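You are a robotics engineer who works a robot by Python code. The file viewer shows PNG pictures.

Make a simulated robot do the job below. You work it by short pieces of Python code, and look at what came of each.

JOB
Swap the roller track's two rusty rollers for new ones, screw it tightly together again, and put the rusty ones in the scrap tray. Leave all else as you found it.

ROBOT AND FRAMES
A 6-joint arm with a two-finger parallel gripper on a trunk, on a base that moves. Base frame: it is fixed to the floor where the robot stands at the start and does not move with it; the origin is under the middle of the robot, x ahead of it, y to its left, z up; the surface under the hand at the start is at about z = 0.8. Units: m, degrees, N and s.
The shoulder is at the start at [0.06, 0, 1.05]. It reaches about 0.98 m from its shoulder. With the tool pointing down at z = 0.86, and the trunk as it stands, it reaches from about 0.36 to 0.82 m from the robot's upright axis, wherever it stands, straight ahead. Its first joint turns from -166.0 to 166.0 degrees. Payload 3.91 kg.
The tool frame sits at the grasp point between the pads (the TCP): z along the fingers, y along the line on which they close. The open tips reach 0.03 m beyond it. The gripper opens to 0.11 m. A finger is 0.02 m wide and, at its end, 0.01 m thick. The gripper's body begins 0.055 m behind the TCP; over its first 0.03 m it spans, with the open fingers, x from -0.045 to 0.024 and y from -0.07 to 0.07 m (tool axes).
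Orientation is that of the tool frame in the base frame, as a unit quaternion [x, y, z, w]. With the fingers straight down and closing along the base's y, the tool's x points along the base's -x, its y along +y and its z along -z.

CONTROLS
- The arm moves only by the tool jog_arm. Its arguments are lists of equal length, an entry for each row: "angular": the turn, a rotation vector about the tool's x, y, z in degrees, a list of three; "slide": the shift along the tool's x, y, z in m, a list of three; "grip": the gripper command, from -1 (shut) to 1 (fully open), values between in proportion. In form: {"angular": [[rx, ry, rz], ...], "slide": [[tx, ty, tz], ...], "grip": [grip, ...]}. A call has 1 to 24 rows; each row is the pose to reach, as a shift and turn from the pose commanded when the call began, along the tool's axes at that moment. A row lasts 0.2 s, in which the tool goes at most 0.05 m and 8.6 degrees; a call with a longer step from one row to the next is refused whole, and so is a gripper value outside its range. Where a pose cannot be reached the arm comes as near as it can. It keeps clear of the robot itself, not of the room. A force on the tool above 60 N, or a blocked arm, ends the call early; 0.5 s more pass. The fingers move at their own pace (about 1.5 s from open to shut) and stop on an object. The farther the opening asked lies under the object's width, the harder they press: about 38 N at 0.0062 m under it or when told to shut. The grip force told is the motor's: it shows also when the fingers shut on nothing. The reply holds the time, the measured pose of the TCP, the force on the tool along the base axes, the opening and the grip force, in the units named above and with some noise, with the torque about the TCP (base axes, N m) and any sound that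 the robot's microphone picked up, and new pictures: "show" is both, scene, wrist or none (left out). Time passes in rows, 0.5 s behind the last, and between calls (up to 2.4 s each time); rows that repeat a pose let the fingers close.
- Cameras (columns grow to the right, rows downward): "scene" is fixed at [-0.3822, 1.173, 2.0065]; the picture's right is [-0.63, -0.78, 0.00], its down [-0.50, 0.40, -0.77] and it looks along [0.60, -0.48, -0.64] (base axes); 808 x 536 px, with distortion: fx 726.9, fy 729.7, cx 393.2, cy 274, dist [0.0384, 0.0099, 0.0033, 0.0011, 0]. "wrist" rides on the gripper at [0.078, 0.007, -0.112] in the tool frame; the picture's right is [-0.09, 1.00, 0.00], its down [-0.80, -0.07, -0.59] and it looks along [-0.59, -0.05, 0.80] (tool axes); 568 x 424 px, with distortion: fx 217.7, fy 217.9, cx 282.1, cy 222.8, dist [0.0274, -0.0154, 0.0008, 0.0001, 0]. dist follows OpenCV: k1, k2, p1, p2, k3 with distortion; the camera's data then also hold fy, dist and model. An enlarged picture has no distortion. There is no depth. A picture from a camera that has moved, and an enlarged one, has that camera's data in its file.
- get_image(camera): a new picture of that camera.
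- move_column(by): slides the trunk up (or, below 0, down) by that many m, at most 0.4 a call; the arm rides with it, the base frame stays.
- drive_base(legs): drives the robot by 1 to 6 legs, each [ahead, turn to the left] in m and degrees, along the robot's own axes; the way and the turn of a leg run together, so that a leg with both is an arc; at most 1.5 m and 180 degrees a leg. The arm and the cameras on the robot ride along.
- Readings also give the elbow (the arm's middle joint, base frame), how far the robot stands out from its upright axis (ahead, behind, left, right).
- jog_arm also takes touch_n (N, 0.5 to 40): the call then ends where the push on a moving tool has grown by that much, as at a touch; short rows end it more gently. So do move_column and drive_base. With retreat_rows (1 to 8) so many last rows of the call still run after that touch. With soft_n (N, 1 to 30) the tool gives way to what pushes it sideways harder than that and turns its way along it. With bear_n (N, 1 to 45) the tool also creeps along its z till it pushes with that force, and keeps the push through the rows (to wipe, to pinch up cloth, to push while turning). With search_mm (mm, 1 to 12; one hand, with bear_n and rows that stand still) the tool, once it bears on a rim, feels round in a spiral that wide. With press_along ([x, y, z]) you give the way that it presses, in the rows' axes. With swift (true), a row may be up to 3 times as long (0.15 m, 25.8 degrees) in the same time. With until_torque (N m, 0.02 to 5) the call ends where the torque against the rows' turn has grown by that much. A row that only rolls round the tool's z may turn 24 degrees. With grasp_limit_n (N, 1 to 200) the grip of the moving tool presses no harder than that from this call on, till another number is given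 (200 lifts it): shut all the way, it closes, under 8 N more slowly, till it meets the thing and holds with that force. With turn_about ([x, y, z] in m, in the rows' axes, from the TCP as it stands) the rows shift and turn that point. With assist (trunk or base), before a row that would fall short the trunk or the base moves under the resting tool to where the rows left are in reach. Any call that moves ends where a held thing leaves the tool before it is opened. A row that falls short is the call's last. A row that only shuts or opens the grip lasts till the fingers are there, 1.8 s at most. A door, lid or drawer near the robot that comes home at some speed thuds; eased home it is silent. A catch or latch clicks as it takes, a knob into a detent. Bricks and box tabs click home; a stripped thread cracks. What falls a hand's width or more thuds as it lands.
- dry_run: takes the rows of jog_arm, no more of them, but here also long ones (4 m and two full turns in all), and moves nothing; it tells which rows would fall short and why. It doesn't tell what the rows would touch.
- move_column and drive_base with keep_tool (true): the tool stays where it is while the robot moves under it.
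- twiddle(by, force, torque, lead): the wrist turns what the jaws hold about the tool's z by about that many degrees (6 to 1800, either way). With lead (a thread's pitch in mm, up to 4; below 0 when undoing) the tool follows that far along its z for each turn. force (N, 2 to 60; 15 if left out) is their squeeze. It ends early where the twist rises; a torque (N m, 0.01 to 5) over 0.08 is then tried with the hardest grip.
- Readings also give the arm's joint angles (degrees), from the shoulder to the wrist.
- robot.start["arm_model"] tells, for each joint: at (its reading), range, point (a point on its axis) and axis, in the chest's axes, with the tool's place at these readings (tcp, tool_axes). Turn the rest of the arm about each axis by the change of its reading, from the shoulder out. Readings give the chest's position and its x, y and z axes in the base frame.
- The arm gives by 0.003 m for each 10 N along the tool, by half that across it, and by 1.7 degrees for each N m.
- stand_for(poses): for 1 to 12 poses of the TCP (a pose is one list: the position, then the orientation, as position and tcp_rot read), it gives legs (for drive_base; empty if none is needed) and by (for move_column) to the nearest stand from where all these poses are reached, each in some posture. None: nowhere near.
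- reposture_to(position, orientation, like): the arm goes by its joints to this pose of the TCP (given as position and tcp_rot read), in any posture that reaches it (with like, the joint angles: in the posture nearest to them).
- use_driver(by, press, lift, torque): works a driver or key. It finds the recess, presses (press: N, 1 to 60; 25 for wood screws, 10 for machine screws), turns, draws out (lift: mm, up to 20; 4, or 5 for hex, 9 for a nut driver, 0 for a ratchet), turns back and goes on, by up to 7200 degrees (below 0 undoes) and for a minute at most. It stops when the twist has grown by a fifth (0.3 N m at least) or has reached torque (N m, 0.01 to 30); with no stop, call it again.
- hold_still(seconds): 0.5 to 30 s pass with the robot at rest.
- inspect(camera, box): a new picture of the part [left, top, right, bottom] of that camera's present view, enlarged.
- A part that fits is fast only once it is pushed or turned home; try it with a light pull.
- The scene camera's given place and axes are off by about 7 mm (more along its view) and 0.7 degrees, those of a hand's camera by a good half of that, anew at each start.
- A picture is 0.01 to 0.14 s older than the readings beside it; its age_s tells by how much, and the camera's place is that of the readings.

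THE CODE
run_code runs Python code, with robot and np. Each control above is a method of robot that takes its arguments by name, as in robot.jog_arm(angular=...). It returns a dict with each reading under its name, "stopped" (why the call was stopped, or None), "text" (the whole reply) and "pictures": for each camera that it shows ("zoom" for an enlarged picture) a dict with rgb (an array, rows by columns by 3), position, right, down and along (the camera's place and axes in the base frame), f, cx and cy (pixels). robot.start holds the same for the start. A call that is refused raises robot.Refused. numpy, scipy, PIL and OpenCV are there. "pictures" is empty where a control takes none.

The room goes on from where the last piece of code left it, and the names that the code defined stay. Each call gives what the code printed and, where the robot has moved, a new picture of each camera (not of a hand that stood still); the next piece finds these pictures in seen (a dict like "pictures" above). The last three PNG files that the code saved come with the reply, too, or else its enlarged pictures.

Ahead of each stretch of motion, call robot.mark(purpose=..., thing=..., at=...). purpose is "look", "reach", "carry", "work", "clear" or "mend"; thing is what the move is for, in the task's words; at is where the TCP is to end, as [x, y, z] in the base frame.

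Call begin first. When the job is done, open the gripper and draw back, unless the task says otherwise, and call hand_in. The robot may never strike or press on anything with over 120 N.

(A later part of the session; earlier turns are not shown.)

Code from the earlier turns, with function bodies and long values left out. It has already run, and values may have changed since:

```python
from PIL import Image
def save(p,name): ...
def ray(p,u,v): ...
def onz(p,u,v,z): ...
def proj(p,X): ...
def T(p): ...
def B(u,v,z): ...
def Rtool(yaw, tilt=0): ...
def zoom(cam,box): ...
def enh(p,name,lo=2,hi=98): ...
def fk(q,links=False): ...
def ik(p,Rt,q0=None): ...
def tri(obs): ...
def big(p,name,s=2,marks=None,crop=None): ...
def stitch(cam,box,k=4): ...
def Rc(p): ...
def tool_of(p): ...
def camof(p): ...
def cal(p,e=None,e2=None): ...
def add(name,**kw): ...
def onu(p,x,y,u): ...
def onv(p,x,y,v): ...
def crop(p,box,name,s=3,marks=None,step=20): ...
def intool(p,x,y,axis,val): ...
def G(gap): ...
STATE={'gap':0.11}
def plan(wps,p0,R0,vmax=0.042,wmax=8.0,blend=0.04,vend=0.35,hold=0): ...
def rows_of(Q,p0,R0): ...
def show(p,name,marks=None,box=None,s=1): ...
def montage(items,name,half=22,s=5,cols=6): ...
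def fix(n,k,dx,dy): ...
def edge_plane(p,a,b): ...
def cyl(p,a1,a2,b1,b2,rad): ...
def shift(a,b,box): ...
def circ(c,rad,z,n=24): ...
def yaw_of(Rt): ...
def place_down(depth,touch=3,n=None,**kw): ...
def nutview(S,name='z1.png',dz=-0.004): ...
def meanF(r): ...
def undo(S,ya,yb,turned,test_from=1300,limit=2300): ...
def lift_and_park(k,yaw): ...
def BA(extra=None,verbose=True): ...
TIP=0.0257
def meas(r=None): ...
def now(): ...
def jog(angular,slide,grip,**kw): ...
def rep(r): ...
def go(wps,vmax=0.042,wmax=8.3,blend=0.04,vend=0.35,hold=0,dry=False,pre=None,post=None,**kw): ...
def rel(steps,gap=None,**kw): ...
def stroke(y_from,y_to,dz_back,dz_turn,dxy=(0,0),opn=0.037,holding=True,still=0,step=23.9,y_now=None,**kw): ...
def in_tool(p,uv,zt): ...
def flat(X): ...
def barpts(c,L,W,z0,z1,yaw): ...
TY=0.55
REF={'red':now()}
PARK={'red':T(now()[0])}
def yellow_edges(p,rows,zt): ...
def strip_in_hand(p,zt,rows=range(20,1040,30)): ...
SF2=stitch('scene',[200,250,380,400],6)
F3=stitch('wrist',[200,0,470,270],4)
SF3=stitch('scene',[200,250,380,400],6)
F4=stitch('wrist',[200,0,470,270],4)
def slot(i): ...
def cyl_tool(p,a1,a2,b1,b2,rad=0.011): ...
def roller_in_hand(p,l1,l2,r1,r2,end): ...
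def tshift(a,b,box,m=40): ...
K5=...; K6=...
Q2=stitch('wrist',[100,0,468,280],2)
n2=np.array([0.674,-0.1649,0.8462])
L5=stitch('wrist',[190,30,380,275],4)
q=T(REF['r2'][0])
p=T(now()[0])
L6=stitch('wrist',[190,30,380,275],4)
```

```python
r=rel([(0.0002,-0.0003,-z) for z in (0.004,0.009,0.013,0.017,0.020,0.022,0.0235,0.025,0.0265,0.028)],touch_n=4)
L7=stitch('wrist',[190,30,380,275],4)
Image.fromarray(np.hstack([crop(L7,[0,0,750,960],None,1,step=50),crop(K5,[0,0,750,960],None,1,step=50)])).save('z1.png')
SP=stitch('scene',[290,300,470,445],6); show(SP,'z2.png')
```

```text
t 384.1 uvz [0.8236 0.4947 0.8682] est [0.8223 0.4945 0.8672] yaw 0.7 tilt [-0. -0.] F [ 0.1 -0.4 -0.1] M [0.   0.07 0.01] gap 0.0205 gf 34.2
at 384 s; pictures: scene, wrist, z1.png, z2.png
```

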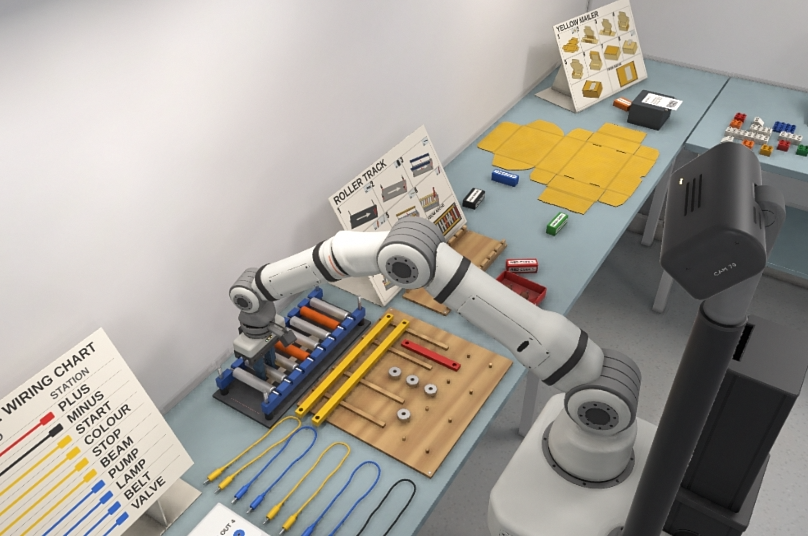

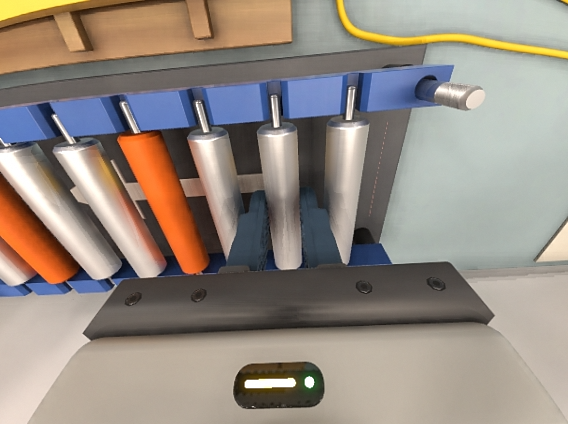

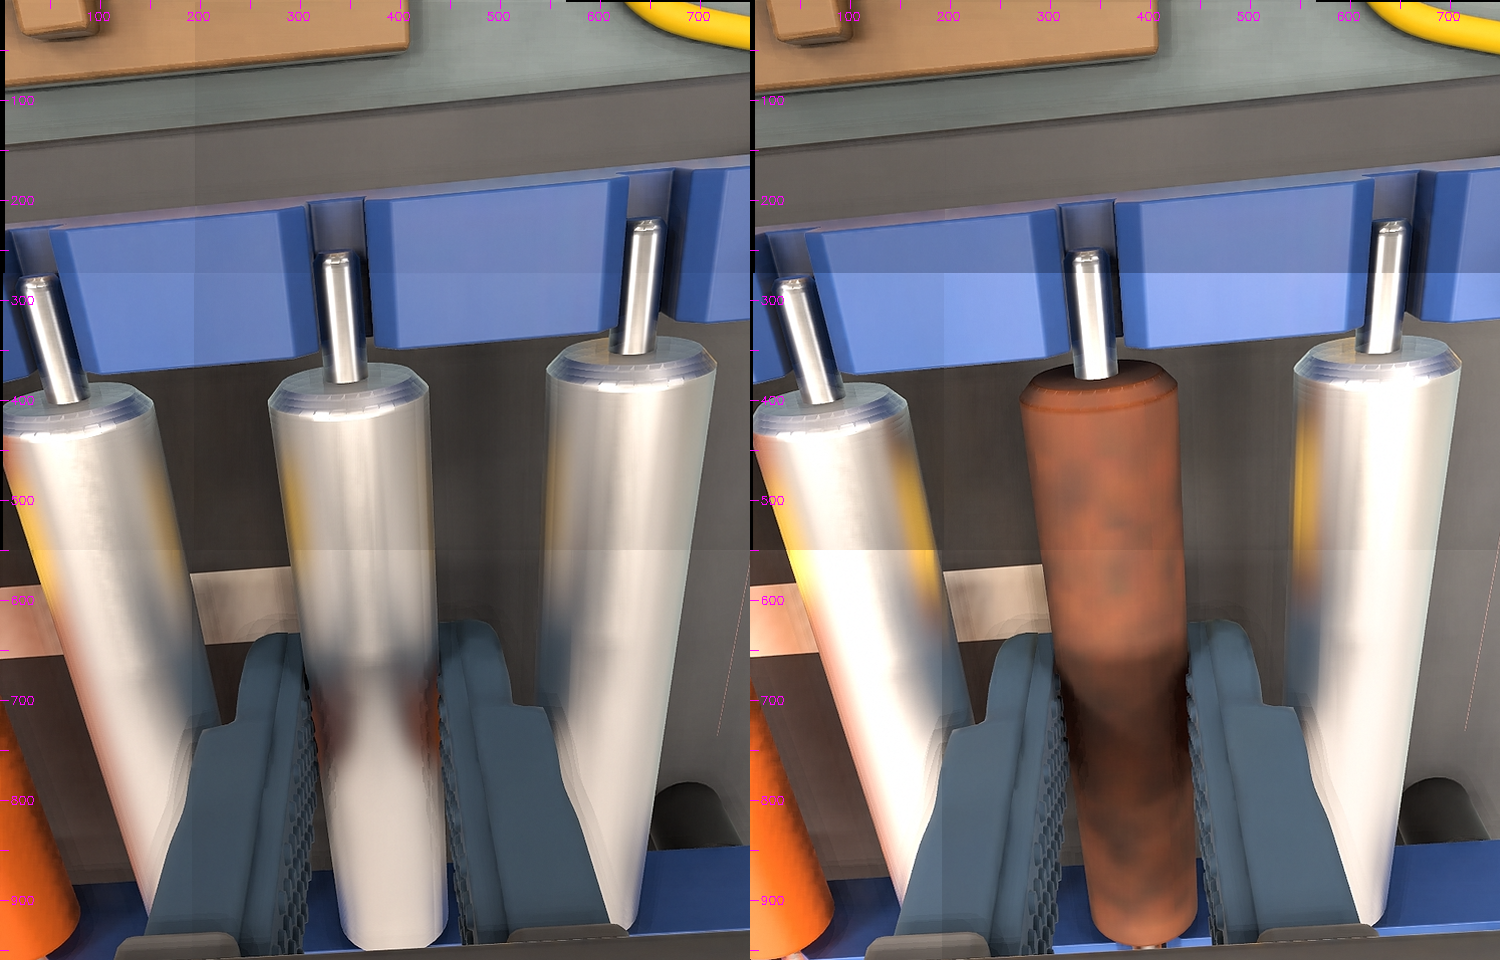

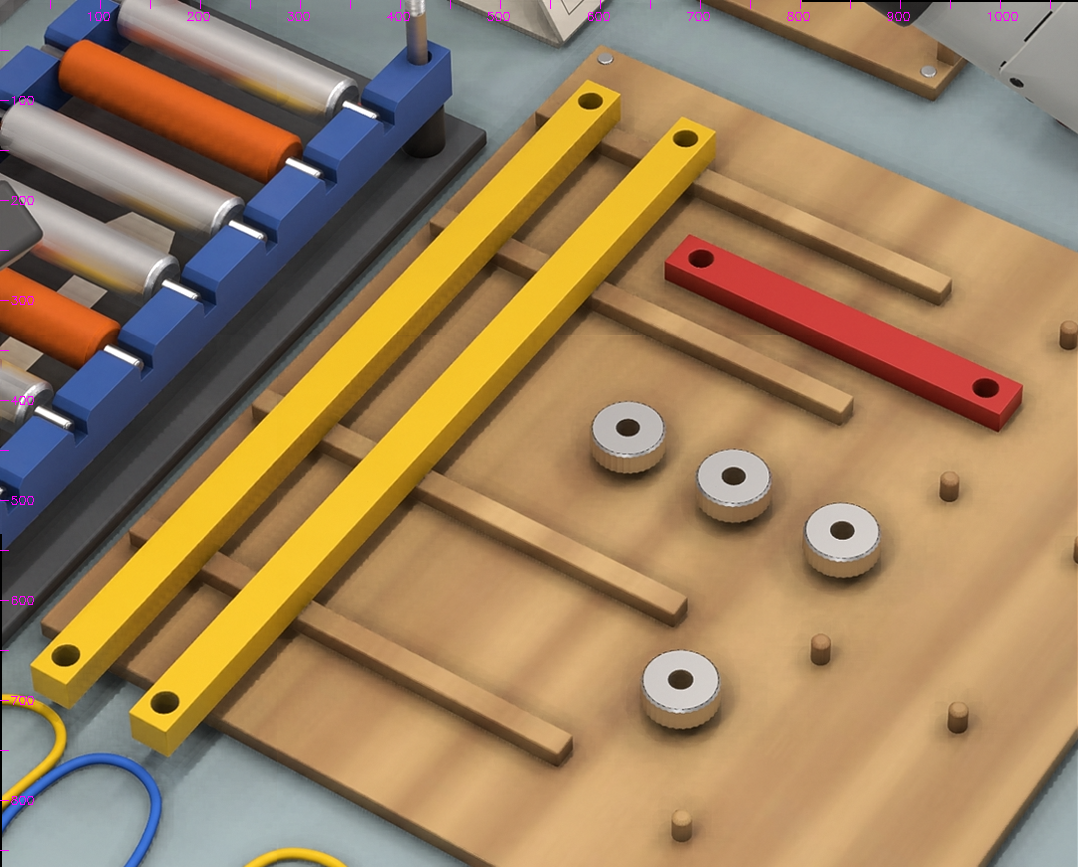

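```python
cP=cal(SP); hp={k:[T(onz(cP,*uv,0.8307)) for uv in uvs] for k,uvs in dict(far=[(685,138),(164,702)],near=[(590,101),(65,655)]).items()}
for k in hp: print(k,hp[k],(hp[k][0]+hp[k][1])/2,np.linalg.norm(hp[k][0]-hp[k][1]),np.degrees(np.arctan2(-(hp[k][1]-hp[k][0])[0],(hp[k][1]-hp[k][0])[1])),PARK[k])
p=T(now()[0]); q=PARK['far']
robot.mark(purpose='reach',thing='far yellow strip',at=B(q[0],q[1],0.8475).tolist())
r=go([(p[0],p[1],0.935,TY,0.028),(q[0],q[1]+0.0005,0.925,90.4,0.028),(q[0],q[1]+0.0005,0.8475,90.4,0.028)],pre=0.028,blend=[0.03,0.03],vend=0.25,hold=1)
F5=stitch('wrist',[200,0,470,270],4)
Image.fromarray(np.hstack([crop(F5,[0,0,1050,1060],None,.7,step=50),crop(F4,[0,0,1050,1060],None,.7,step=50)])).save('z1.png')
print(tshift(F4,F5,(620,500,830,700)),tshift(F4,F5,(420,50,900,200)),tshift(F4,F5,(640,810,980,900)))
ST=stitch('scene',[200,265,380,430],5); show(ST,'z2.png')
```

```text
far [array([0.6662, 0.1924, 0.8307]), array([0.6647, 0.5223, 0.8307])] [0.6655 0.3574 0.8307] 0.3299009500175189 0.25978289995096254 [0.6636 0.3575 0.8482]
near [array([0.7088, 0.1951, 0.8307]), array([0.7058, 0.5248, 0.8307])] [0.7073 0.3599 0.8307] 0.3296994660091564 0.5133255584058006 [0.7062 0.3606 0.8484]
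t 388.3 uvz [0.6627 0.3572 0.8483] est [0.663  0.3575 0.848 ] yaw 90.3 tilt [-0.2  0.1] F [-0.6  0.3 -0.5] M [ 0.02 -0.02 -0.01] gap 0.0275 gf 0.2
(-8, 0, 0.96) (-2, 1, 0.99) (-6, 1, 1.0)
at 388 s; pictures: scene, wrist, z1.png, z2.png
```

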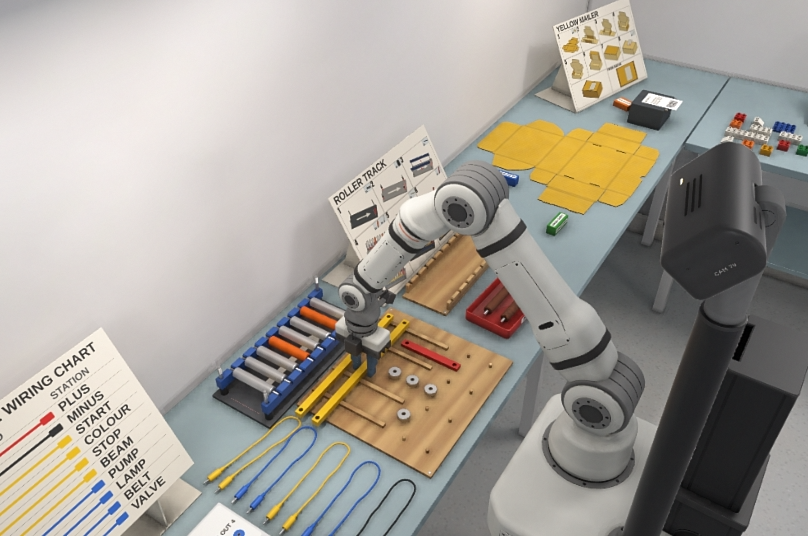

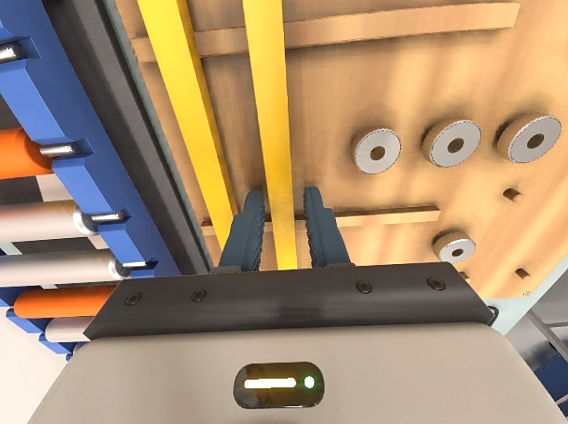

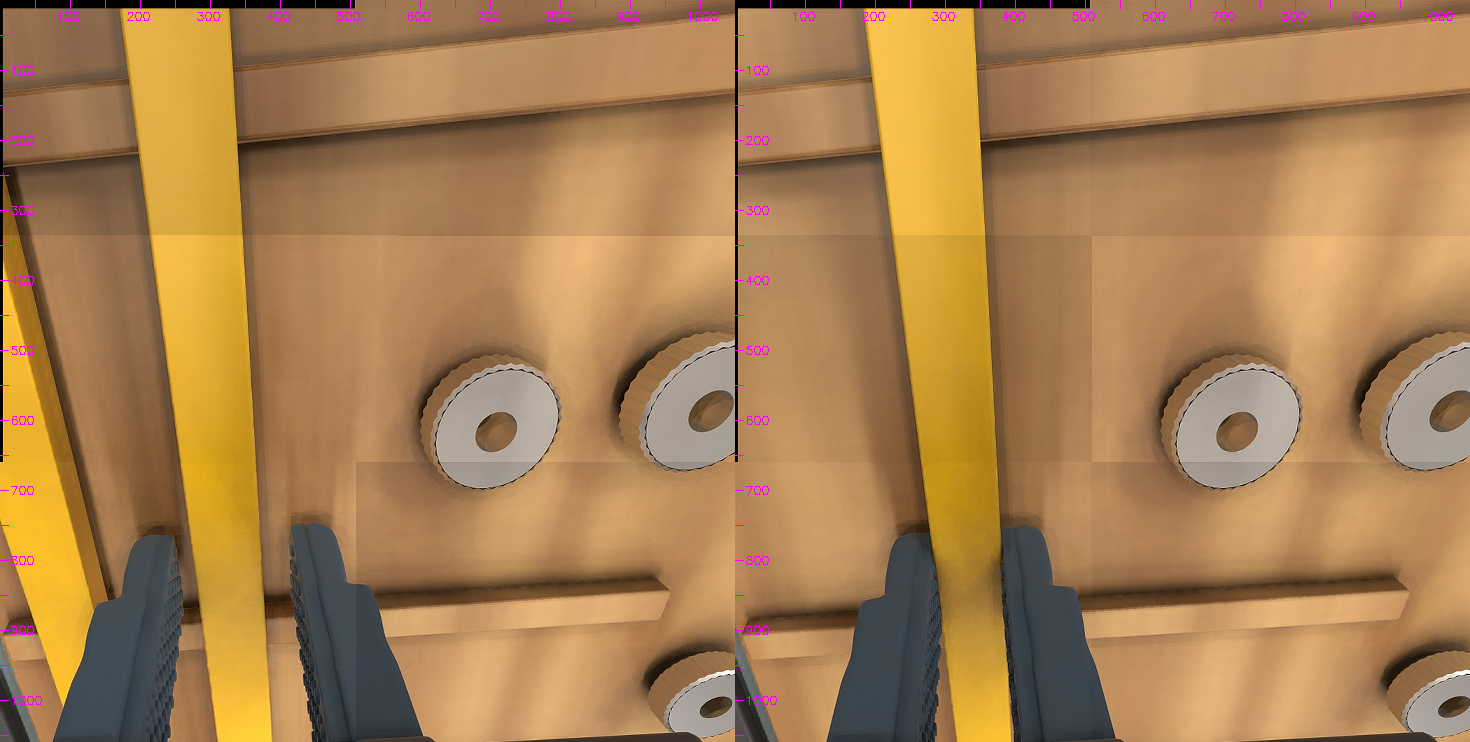

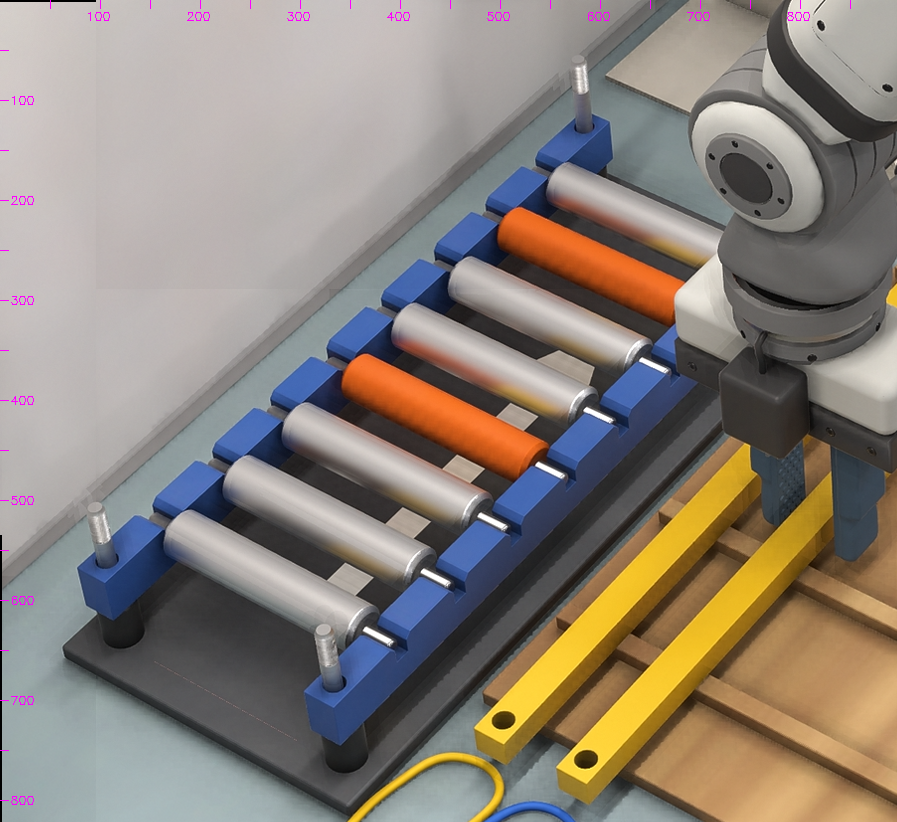

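```python
q=T(REF['far'][0]); print(q,yaw_of(REF['far'][1]))
robot.mark(purpose='carry',thing='far yellow strip',at=B(*q).tolist())
r=rel([(0.0012,0,0),(0.0012,0,0,0,0.006)])
p=T(now()[0])
r=go([(p[0],p[1],0.955,90.4,0.006),(q[0]-0.0005,q[1],0.957,90.45,0.006),(q[0]-0.0005,q[1],0.9358,90.45,0.006)],blend=[0.04,0.015],vend=0.25,vmax=0.038,hold=1)
F6=stitch('wrist',[200,0,470,270],4); SF6=stitch('scene',[200,250,380,400],6)
print('wrist',tshift(F3,F6,(480,400,700,520)),tshift(F3,F6,(850,50,1050,250)),tshift(F3,F6,(700,800,900,1000)))
print('scene',tshift(SF3,SF6,(55,610,130,690),20),tshift(SF3,SF6,(660,95,730,150),20))
Image.fromarray(np.vstack([np.hstack([crop(s_,[40,590,190,790],None,3),crop(s_,[620,80,770,280],None,3)]) for s_ in (SF6,SF3)])).save('z1.png')
Image.fromarray(np.hstack([crop(F6,[0,0,1050,1060],None,.7,step=50),crop(F3,[0,0,1050,1060],None,.7,step=50)])).save('z2.png')
Image.fromarray(np.hstack([crop(SF2,[60,660,210,860],None,3),crop(SF2,[620,130,770,330],None,3)])).save('z3.png')
```

```text
[0.8857 0.4002 0.8882] 90.45887482346626
t 389.1 uvz [0.6652 0.3572 0.8464] est [0.6645 0.3574 0.8475] yaw 90.3 tilt [-0.1  0.2] F [-0.7  0.8 -0.6] M [0.05 0.   0.03] gap 0.0149 gf 37.3
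t 391.0 uvz [0.76   0.376  0.9555] est [0.76   0.376  0.9555] yaw 90.3 tilt [-0. -0.] F [-0.3 -0.  -0.8] M [-0.01  0.03 -0.03] gap 0.0052 gf 0.1 STOP stopped in row 8: the held thing left the tool; the commanded pose is 
wrist (-40, -40, 0.22) (-17, 40, 0.32) (37, -17, 0.22)
scene (-20, 5, 0.38) (-13, 8, 0.36)
at 391 s; pictures: scene, wrist, z1.png, z2.png, z3.png
```

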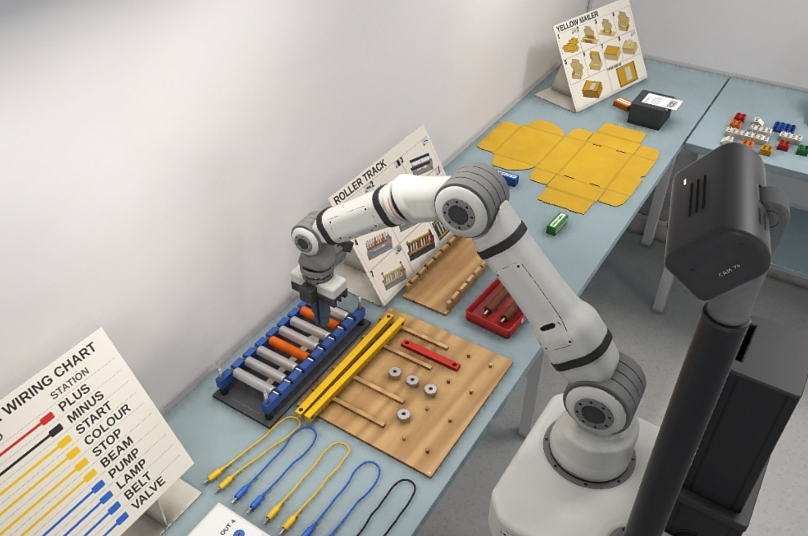

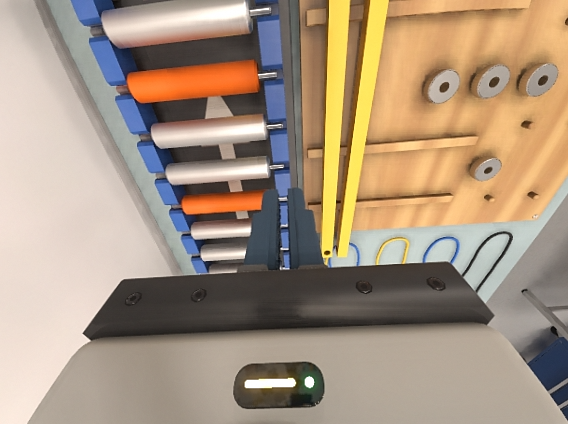

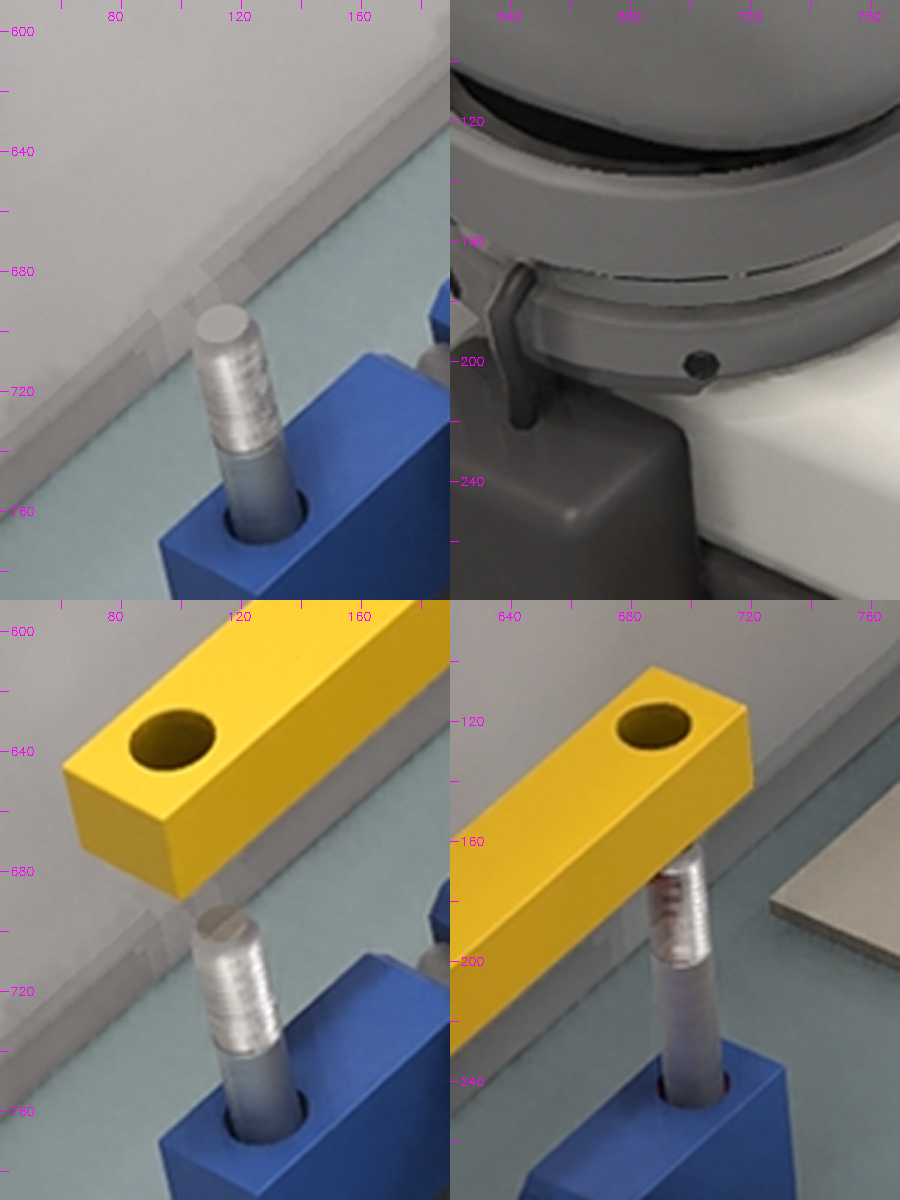

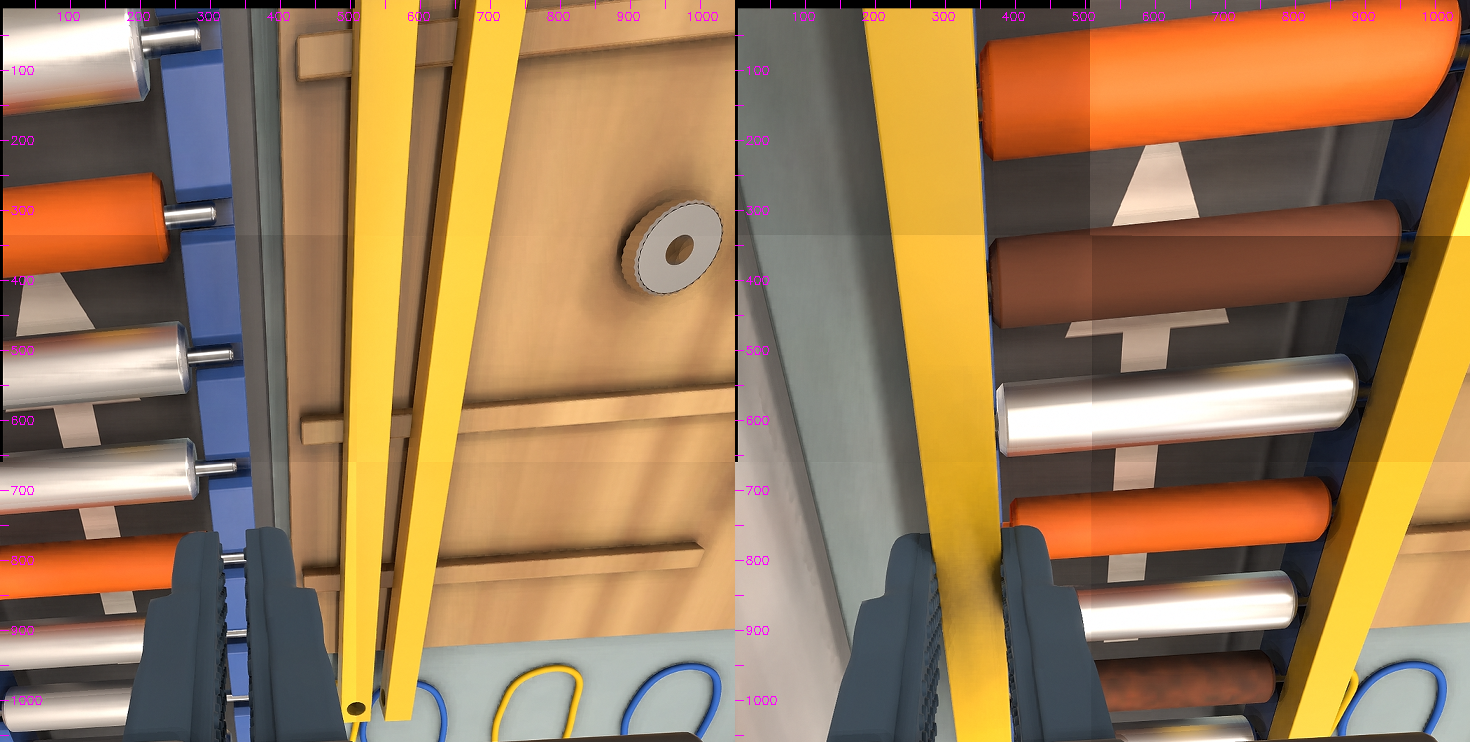

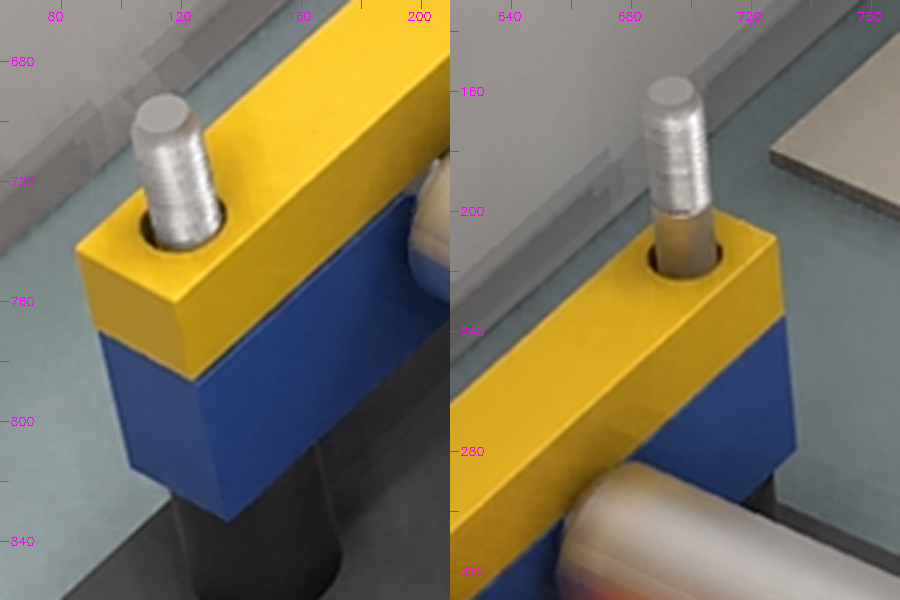

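```python
print(STATE['r']['text'])
SM=stitch('scene',[280,295,470,445],6); show(SM,'z1.png')
M1=stitch('wrist',[280,0,420,275],5); show(M1,'z2.png')
```

```text
time: 391.0
position: [0.6062, 0.5922, 0.9553]
tcp_rot: [0.81, -0.586, 0.001, -0.001]
ft_force: [-0.3, -0.1, -0.8]
moment: [-0.02, 0.03, -0.03]
finger_gap: 0.0052
gripper_force: 0.1
joint angles: [-3.1, 36.8, 0.0, 89.1, 0.1, 54.0, -87.2]
elbow: [0.3077, 0.477, 1.3451]
joints allow a turn about the tool's z of: [260.0, -80.0]
trunk travel left (down, up): [-0.475, 0.135]
robot x, y, heading: [-0.0048, 0.3596, 18.0]
stands out: [0.708, 0.26, 0.263, 0.263]
chest position: [-0.0026, 0.3589, 1.0509]
chest axes: [[0.951, 0.3093, -0.0008], [-0.3093, 0.951, -0.0003], [0.0007, 0.0005, 1.0]]
stopped in row 8: the held thing left the tool; the commanded pose is now the measured one
at 391 s; pictures: z1.png, z2.png
```

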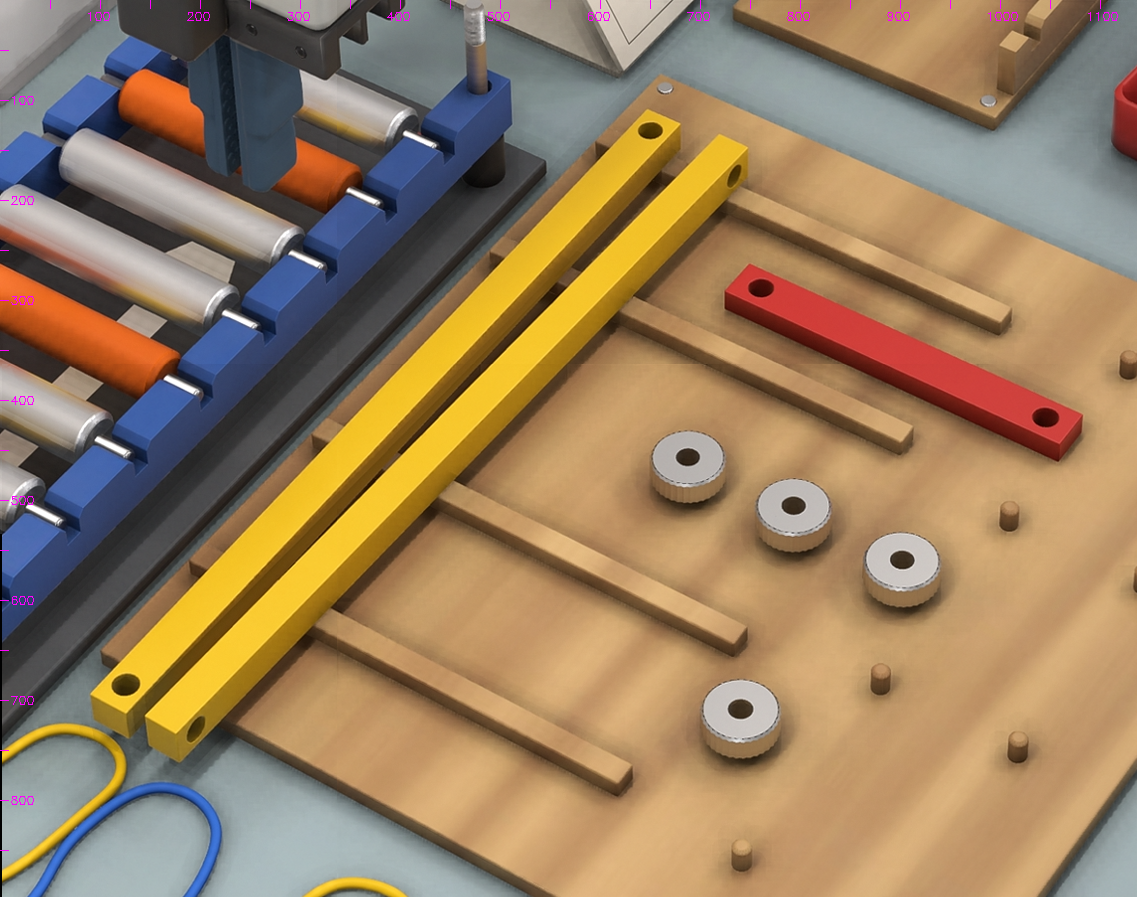

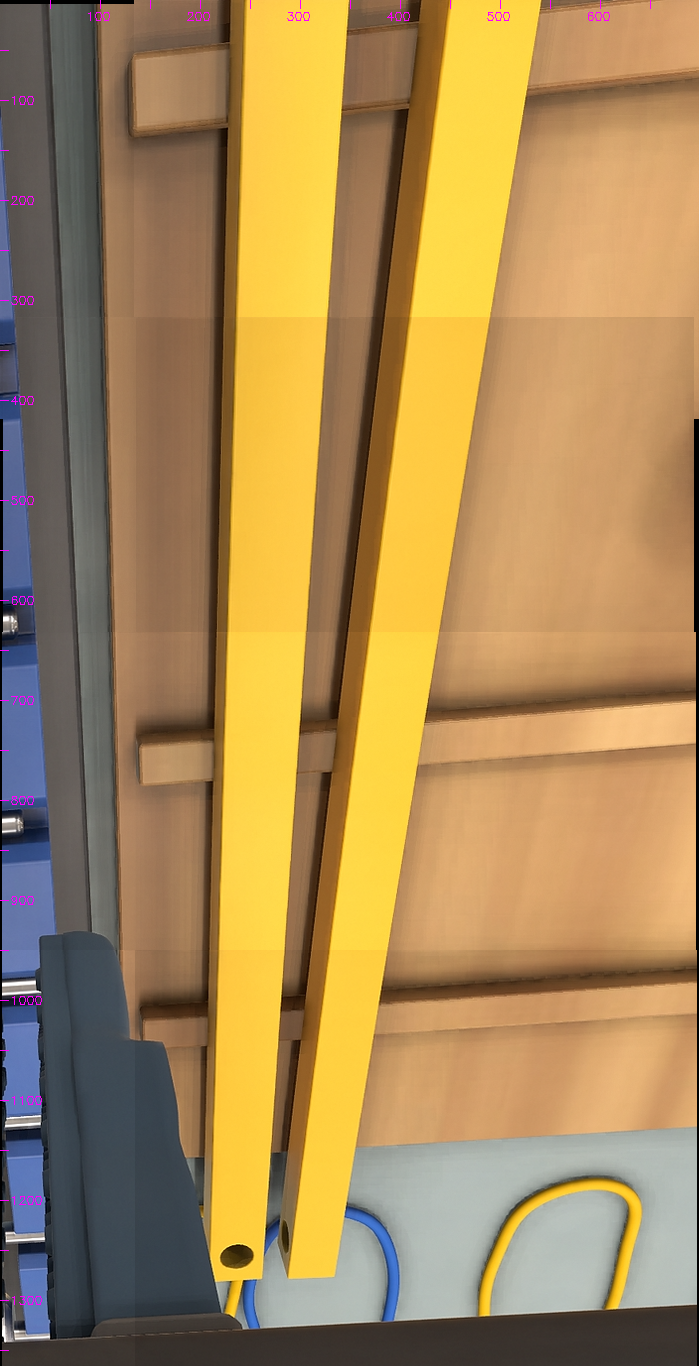

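```python
cM=cal(SM); cm=cal(M1)
for nm,a,b in [('far top corner +u left',(146,714),(288,1277)),('far top corner -u left',(177,733),(335,1276)),('near top -u left',(125,711),(262,1279))]:
    X,e=tri([(cM,a),(cm,b)]); print(nm,T(X),e)
zt=0.8177+0.016
print('fallen',[T(onz(cM,*uv,zt)) for uv in [(146,714),(177,733),(720,135),(747,149)]])
print('fallen wrist',[T(onz(cm,*uv,zt)) for uv in [(448,5),(542,5),(290,1270),(335,1270)]])
print('near wrist',[T(onz(cm,*uv,0.8317)) for uv in [(243,5),(348,5),(262,1270)]])
za=zoom('wrist',[315,235,365,272]); zb=zoom('scene',[292,400,328,424]); zc=zoom('scene',[380,308,416,332])
save(za,'z1.png'); save(zb,'z2.png'); save(zc,'z3.png')
```

```text
far top corner +u left [0.6907 0.5326 0.8333] [0.0005335356649912897, 0.0005335356649912386]
far top corner -u left [0.6768 0.5333 0.8332] [0.000603585464023961, 0.0006035854640239338]
near top -u left [0.6981 0.5345 0.8318] [0.0002767466364227065, 0.00027674663642267934]
fallen [array([0.6899, 0.5327, 0.8337]), array([0.676 , 0.5333, 0.8337]), array([0.6826, 0.1849, 0.8337]), array([0.6695, 0.1859, 0.8337])]
fallen wrist [array([0.6865, 0.2651, 0.8337]), array([0.6723, 0.2662, 0.8337]), array([0.6909, 0.5297, 0.8337]), array([0.6777, 0.5307, 0.8337])]
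near wrist [array([0.7169, 0.2625, 0.8317]), array([0.701 , 0.2637, 0.8317]), array([0.6986, 0.531 , 0.8317])]
at 391 s; pictures: z1.png, z2.png, z3.png
```

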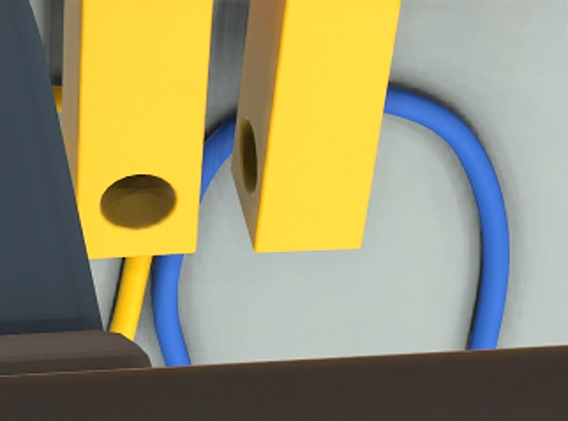

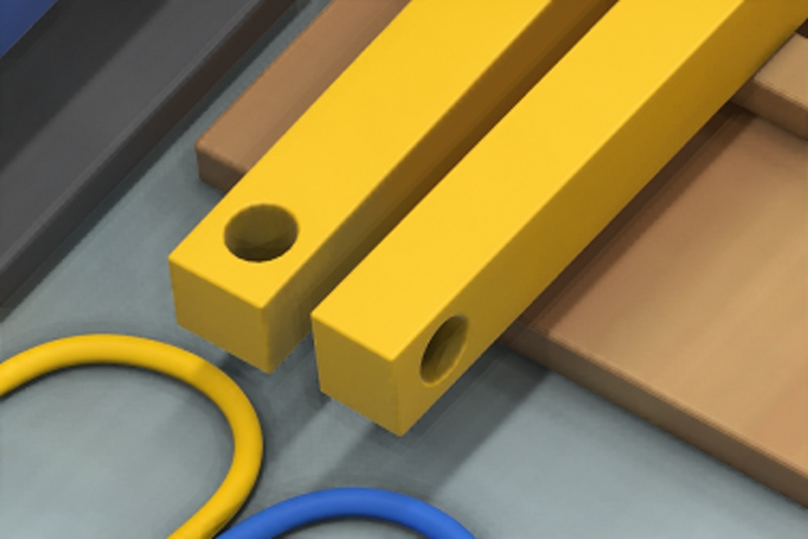

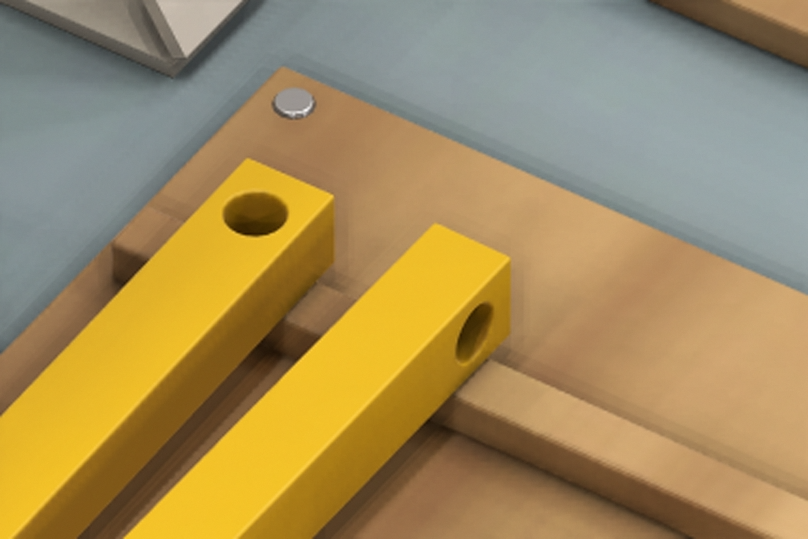

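```python
STATE['gap']=0.006
robot.mark(purpose='mend',thing='far yellow strip',at=B(0.6715,0.338,0.8545).tolist())
r=go([(0.69,0.345,0.94,89,0.03),(0.6715,0.338,0.90,88.9,0.034),(0.6715,0.338,0.8635,88.9,0.034)],blend=[0.04,0.02],vend=0.25,hold=1,vmax=0.035)
M2=stitch('wrist',[160,20,370,275],5); show(cal(M2),'z1.png')
```

```text
t 392.9 uvz [0.6688 0.3396 0.8633] est [0.67   0.3389 0.8634] yaw 88.9 tilt [0.1 0.1] F [ 0.9 -0.2 -0.5] M [ 0.01  0.02 -0.01] gap 0.0343 gf 0.0
at 393 s; pictures: scene, wrist, z1.png
```

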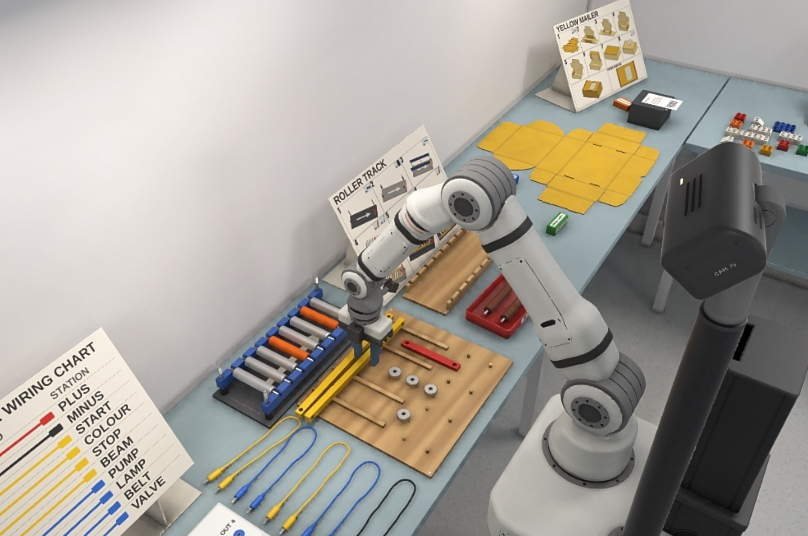

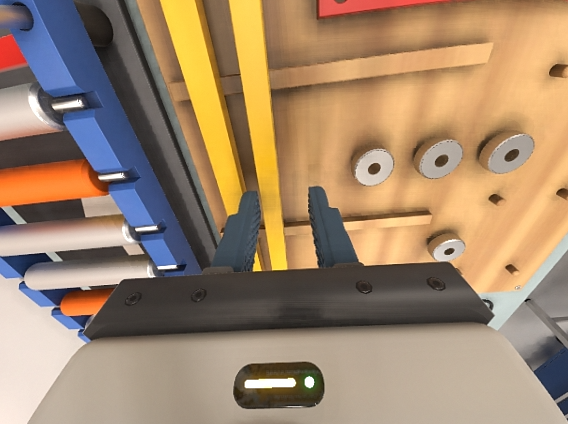

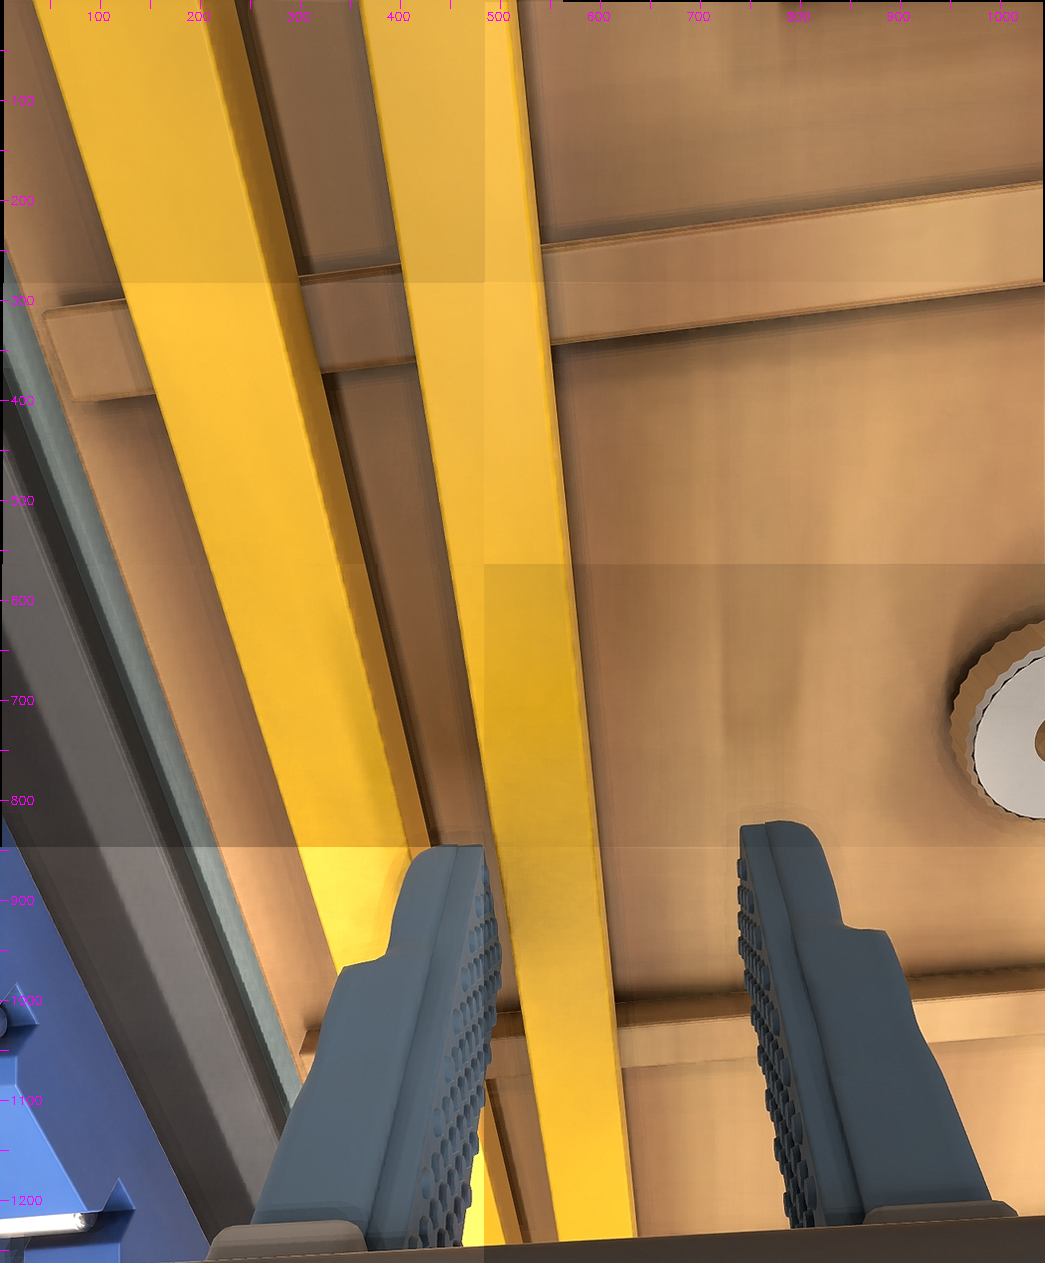

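```python
z=T(now()[0])[2]
print('fallen far edge',[in_tool(M2,uv,z-0.8337)*1e3 for uv in [(360,2),(493,800),(510,900),(557,1240)]])
print('fallen near edge',[in_tool(M2,uv,z-0.8337)*1e3 for uv in [(510,2),(590,800),(633,1235)]])
print('other strip near edge',[in_tool(M2,uv,z-0.8317)*1e3 for uv in [(203,2),(400,800),(409,840)]])
print('finger',in_tool(M2,(482,846),TIP)*1e3,in_tool(M2,(741,826),TIP)*1e3)
```

```text
fallen far edge [array([ 95.8855, -16.6236,  29.6918]), array([ 14.0676, -15.8259,  29.6918]), array([ -1.9302, -15.6213,  29.6918]), array([-75.0968, -16.6842,  29.6918])]
fallen near edge [array([94.7445, -2.5863, 29.6918]), array([12.9796, -2.4968, 29.6918]), array([-74.897 ,  -2.513 ,  29.6918])]
other strip near edge [array([ 97.3572, -31.8433,  31.6918]), array([ 14.2003, -29.0939,  31.6918]), array([  7.9427, -29.0115,  31.6918])]
finger [  9.2121 -17.7102  25.7   ] [ 9.3587 17.8413 25.7   ]
at 393 s; pictures: none, as the robot has not moved
```

```python
robot.mark(purpose='mend',thing='far yellow strip',at=B(0.652,0.339,0.861).tolist())
r=rel([(0.0005,0,-0.003),(0.0005,0,-0.006),(0.0005,0,-0.009)],touch_n=4)
if not r['stopped']:
    arc=[(-1.6,0.2),(-3.7,2.4),(-6.2,4.3),(-8.9,5.7),(-12,6.6),(-15,6.9),(-19,7.0)]
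    r=rel([(a*1e-3,0,b*1e-3) for a,b in arc])
SM2=stitch('scene',[280,295,470,445],6); show(SM2,'z1.png')
```

```text
t 393.9 uvz [0.6704 0.3374 0.8565] est [0.6705 0.3384 0.8551] yaw 88.9 tilt [0.1 0.1] F [ 0.   0.1 -0.4] M [0.02 0.03 0.  ] gap 0.0343 gf 0.1
t 395.7 uvz [0.6516 0.3375 0.8643] est [0.6515 0.3381 0.8628] yaw 88.9 tilt [ 0.2 -0. ] F [-0.5 -0.2  0.5] M [-0.01 -0.01 -0.02] gap 0.0343 gf 0.1
at 396 s; pictures: scene, wrist, z1.png
```

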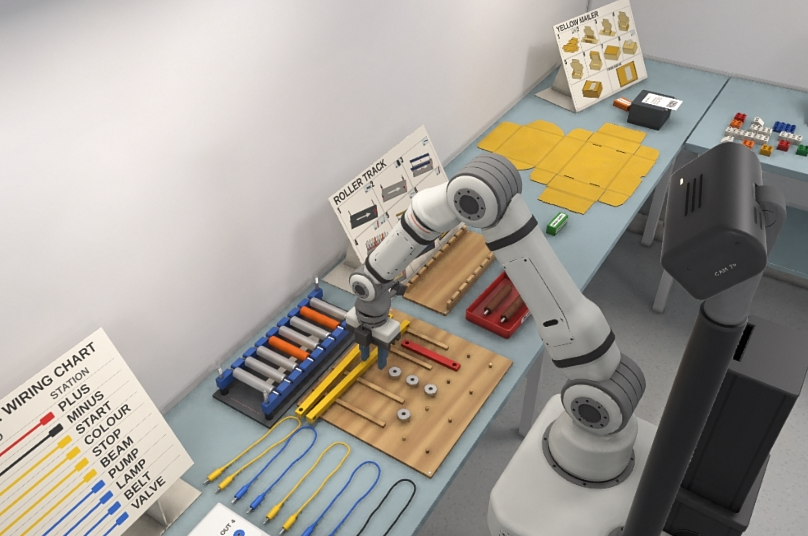

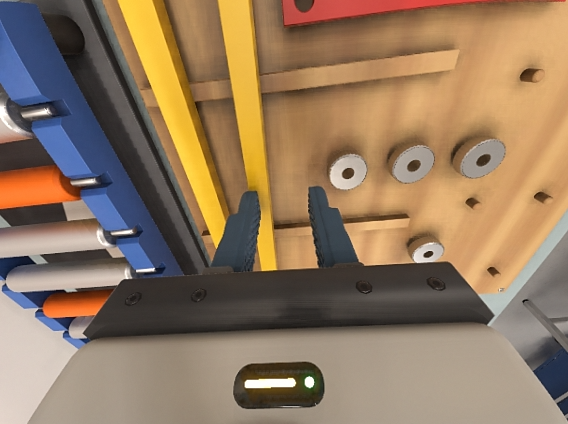

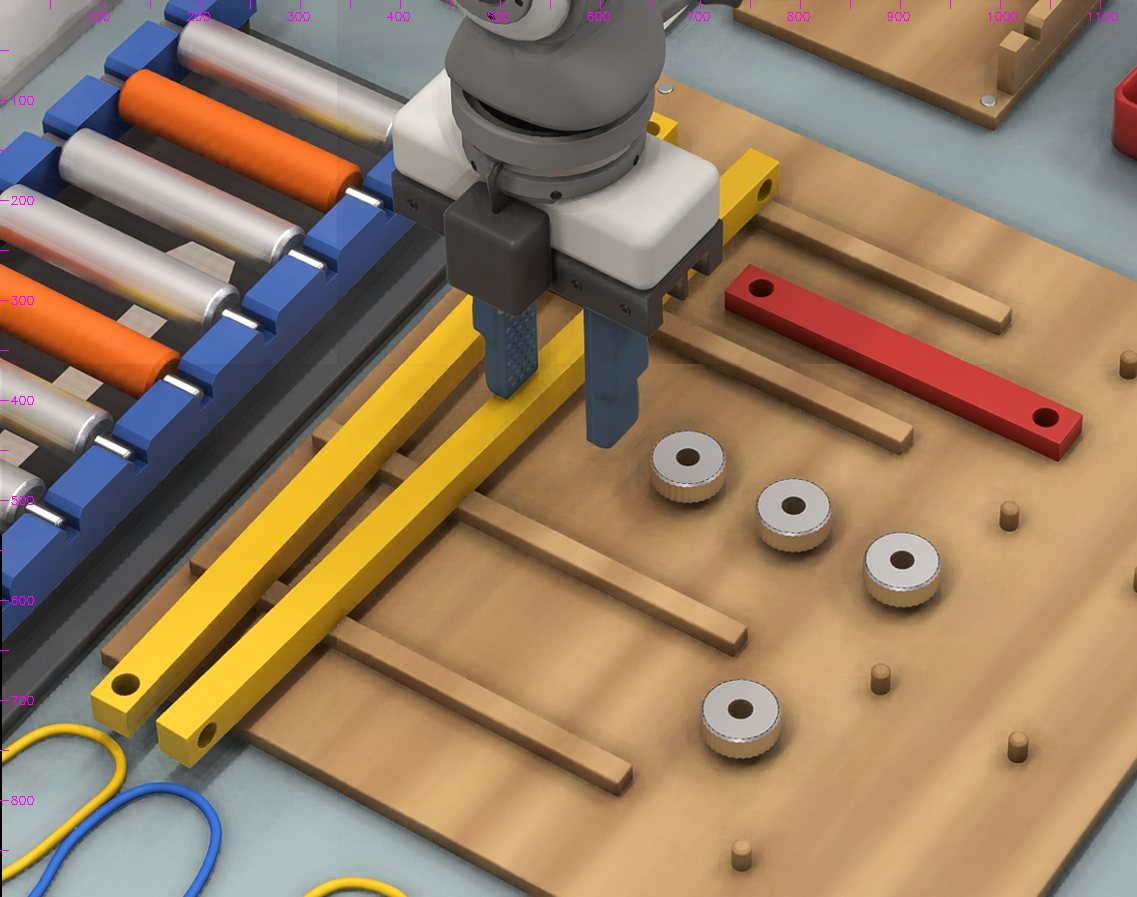

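```python
M3=stitch('wrist',[160,20,370,275],5); show(cal(M3),'z1.png')
```

```text
at 396 s; pictures: z1.png
```

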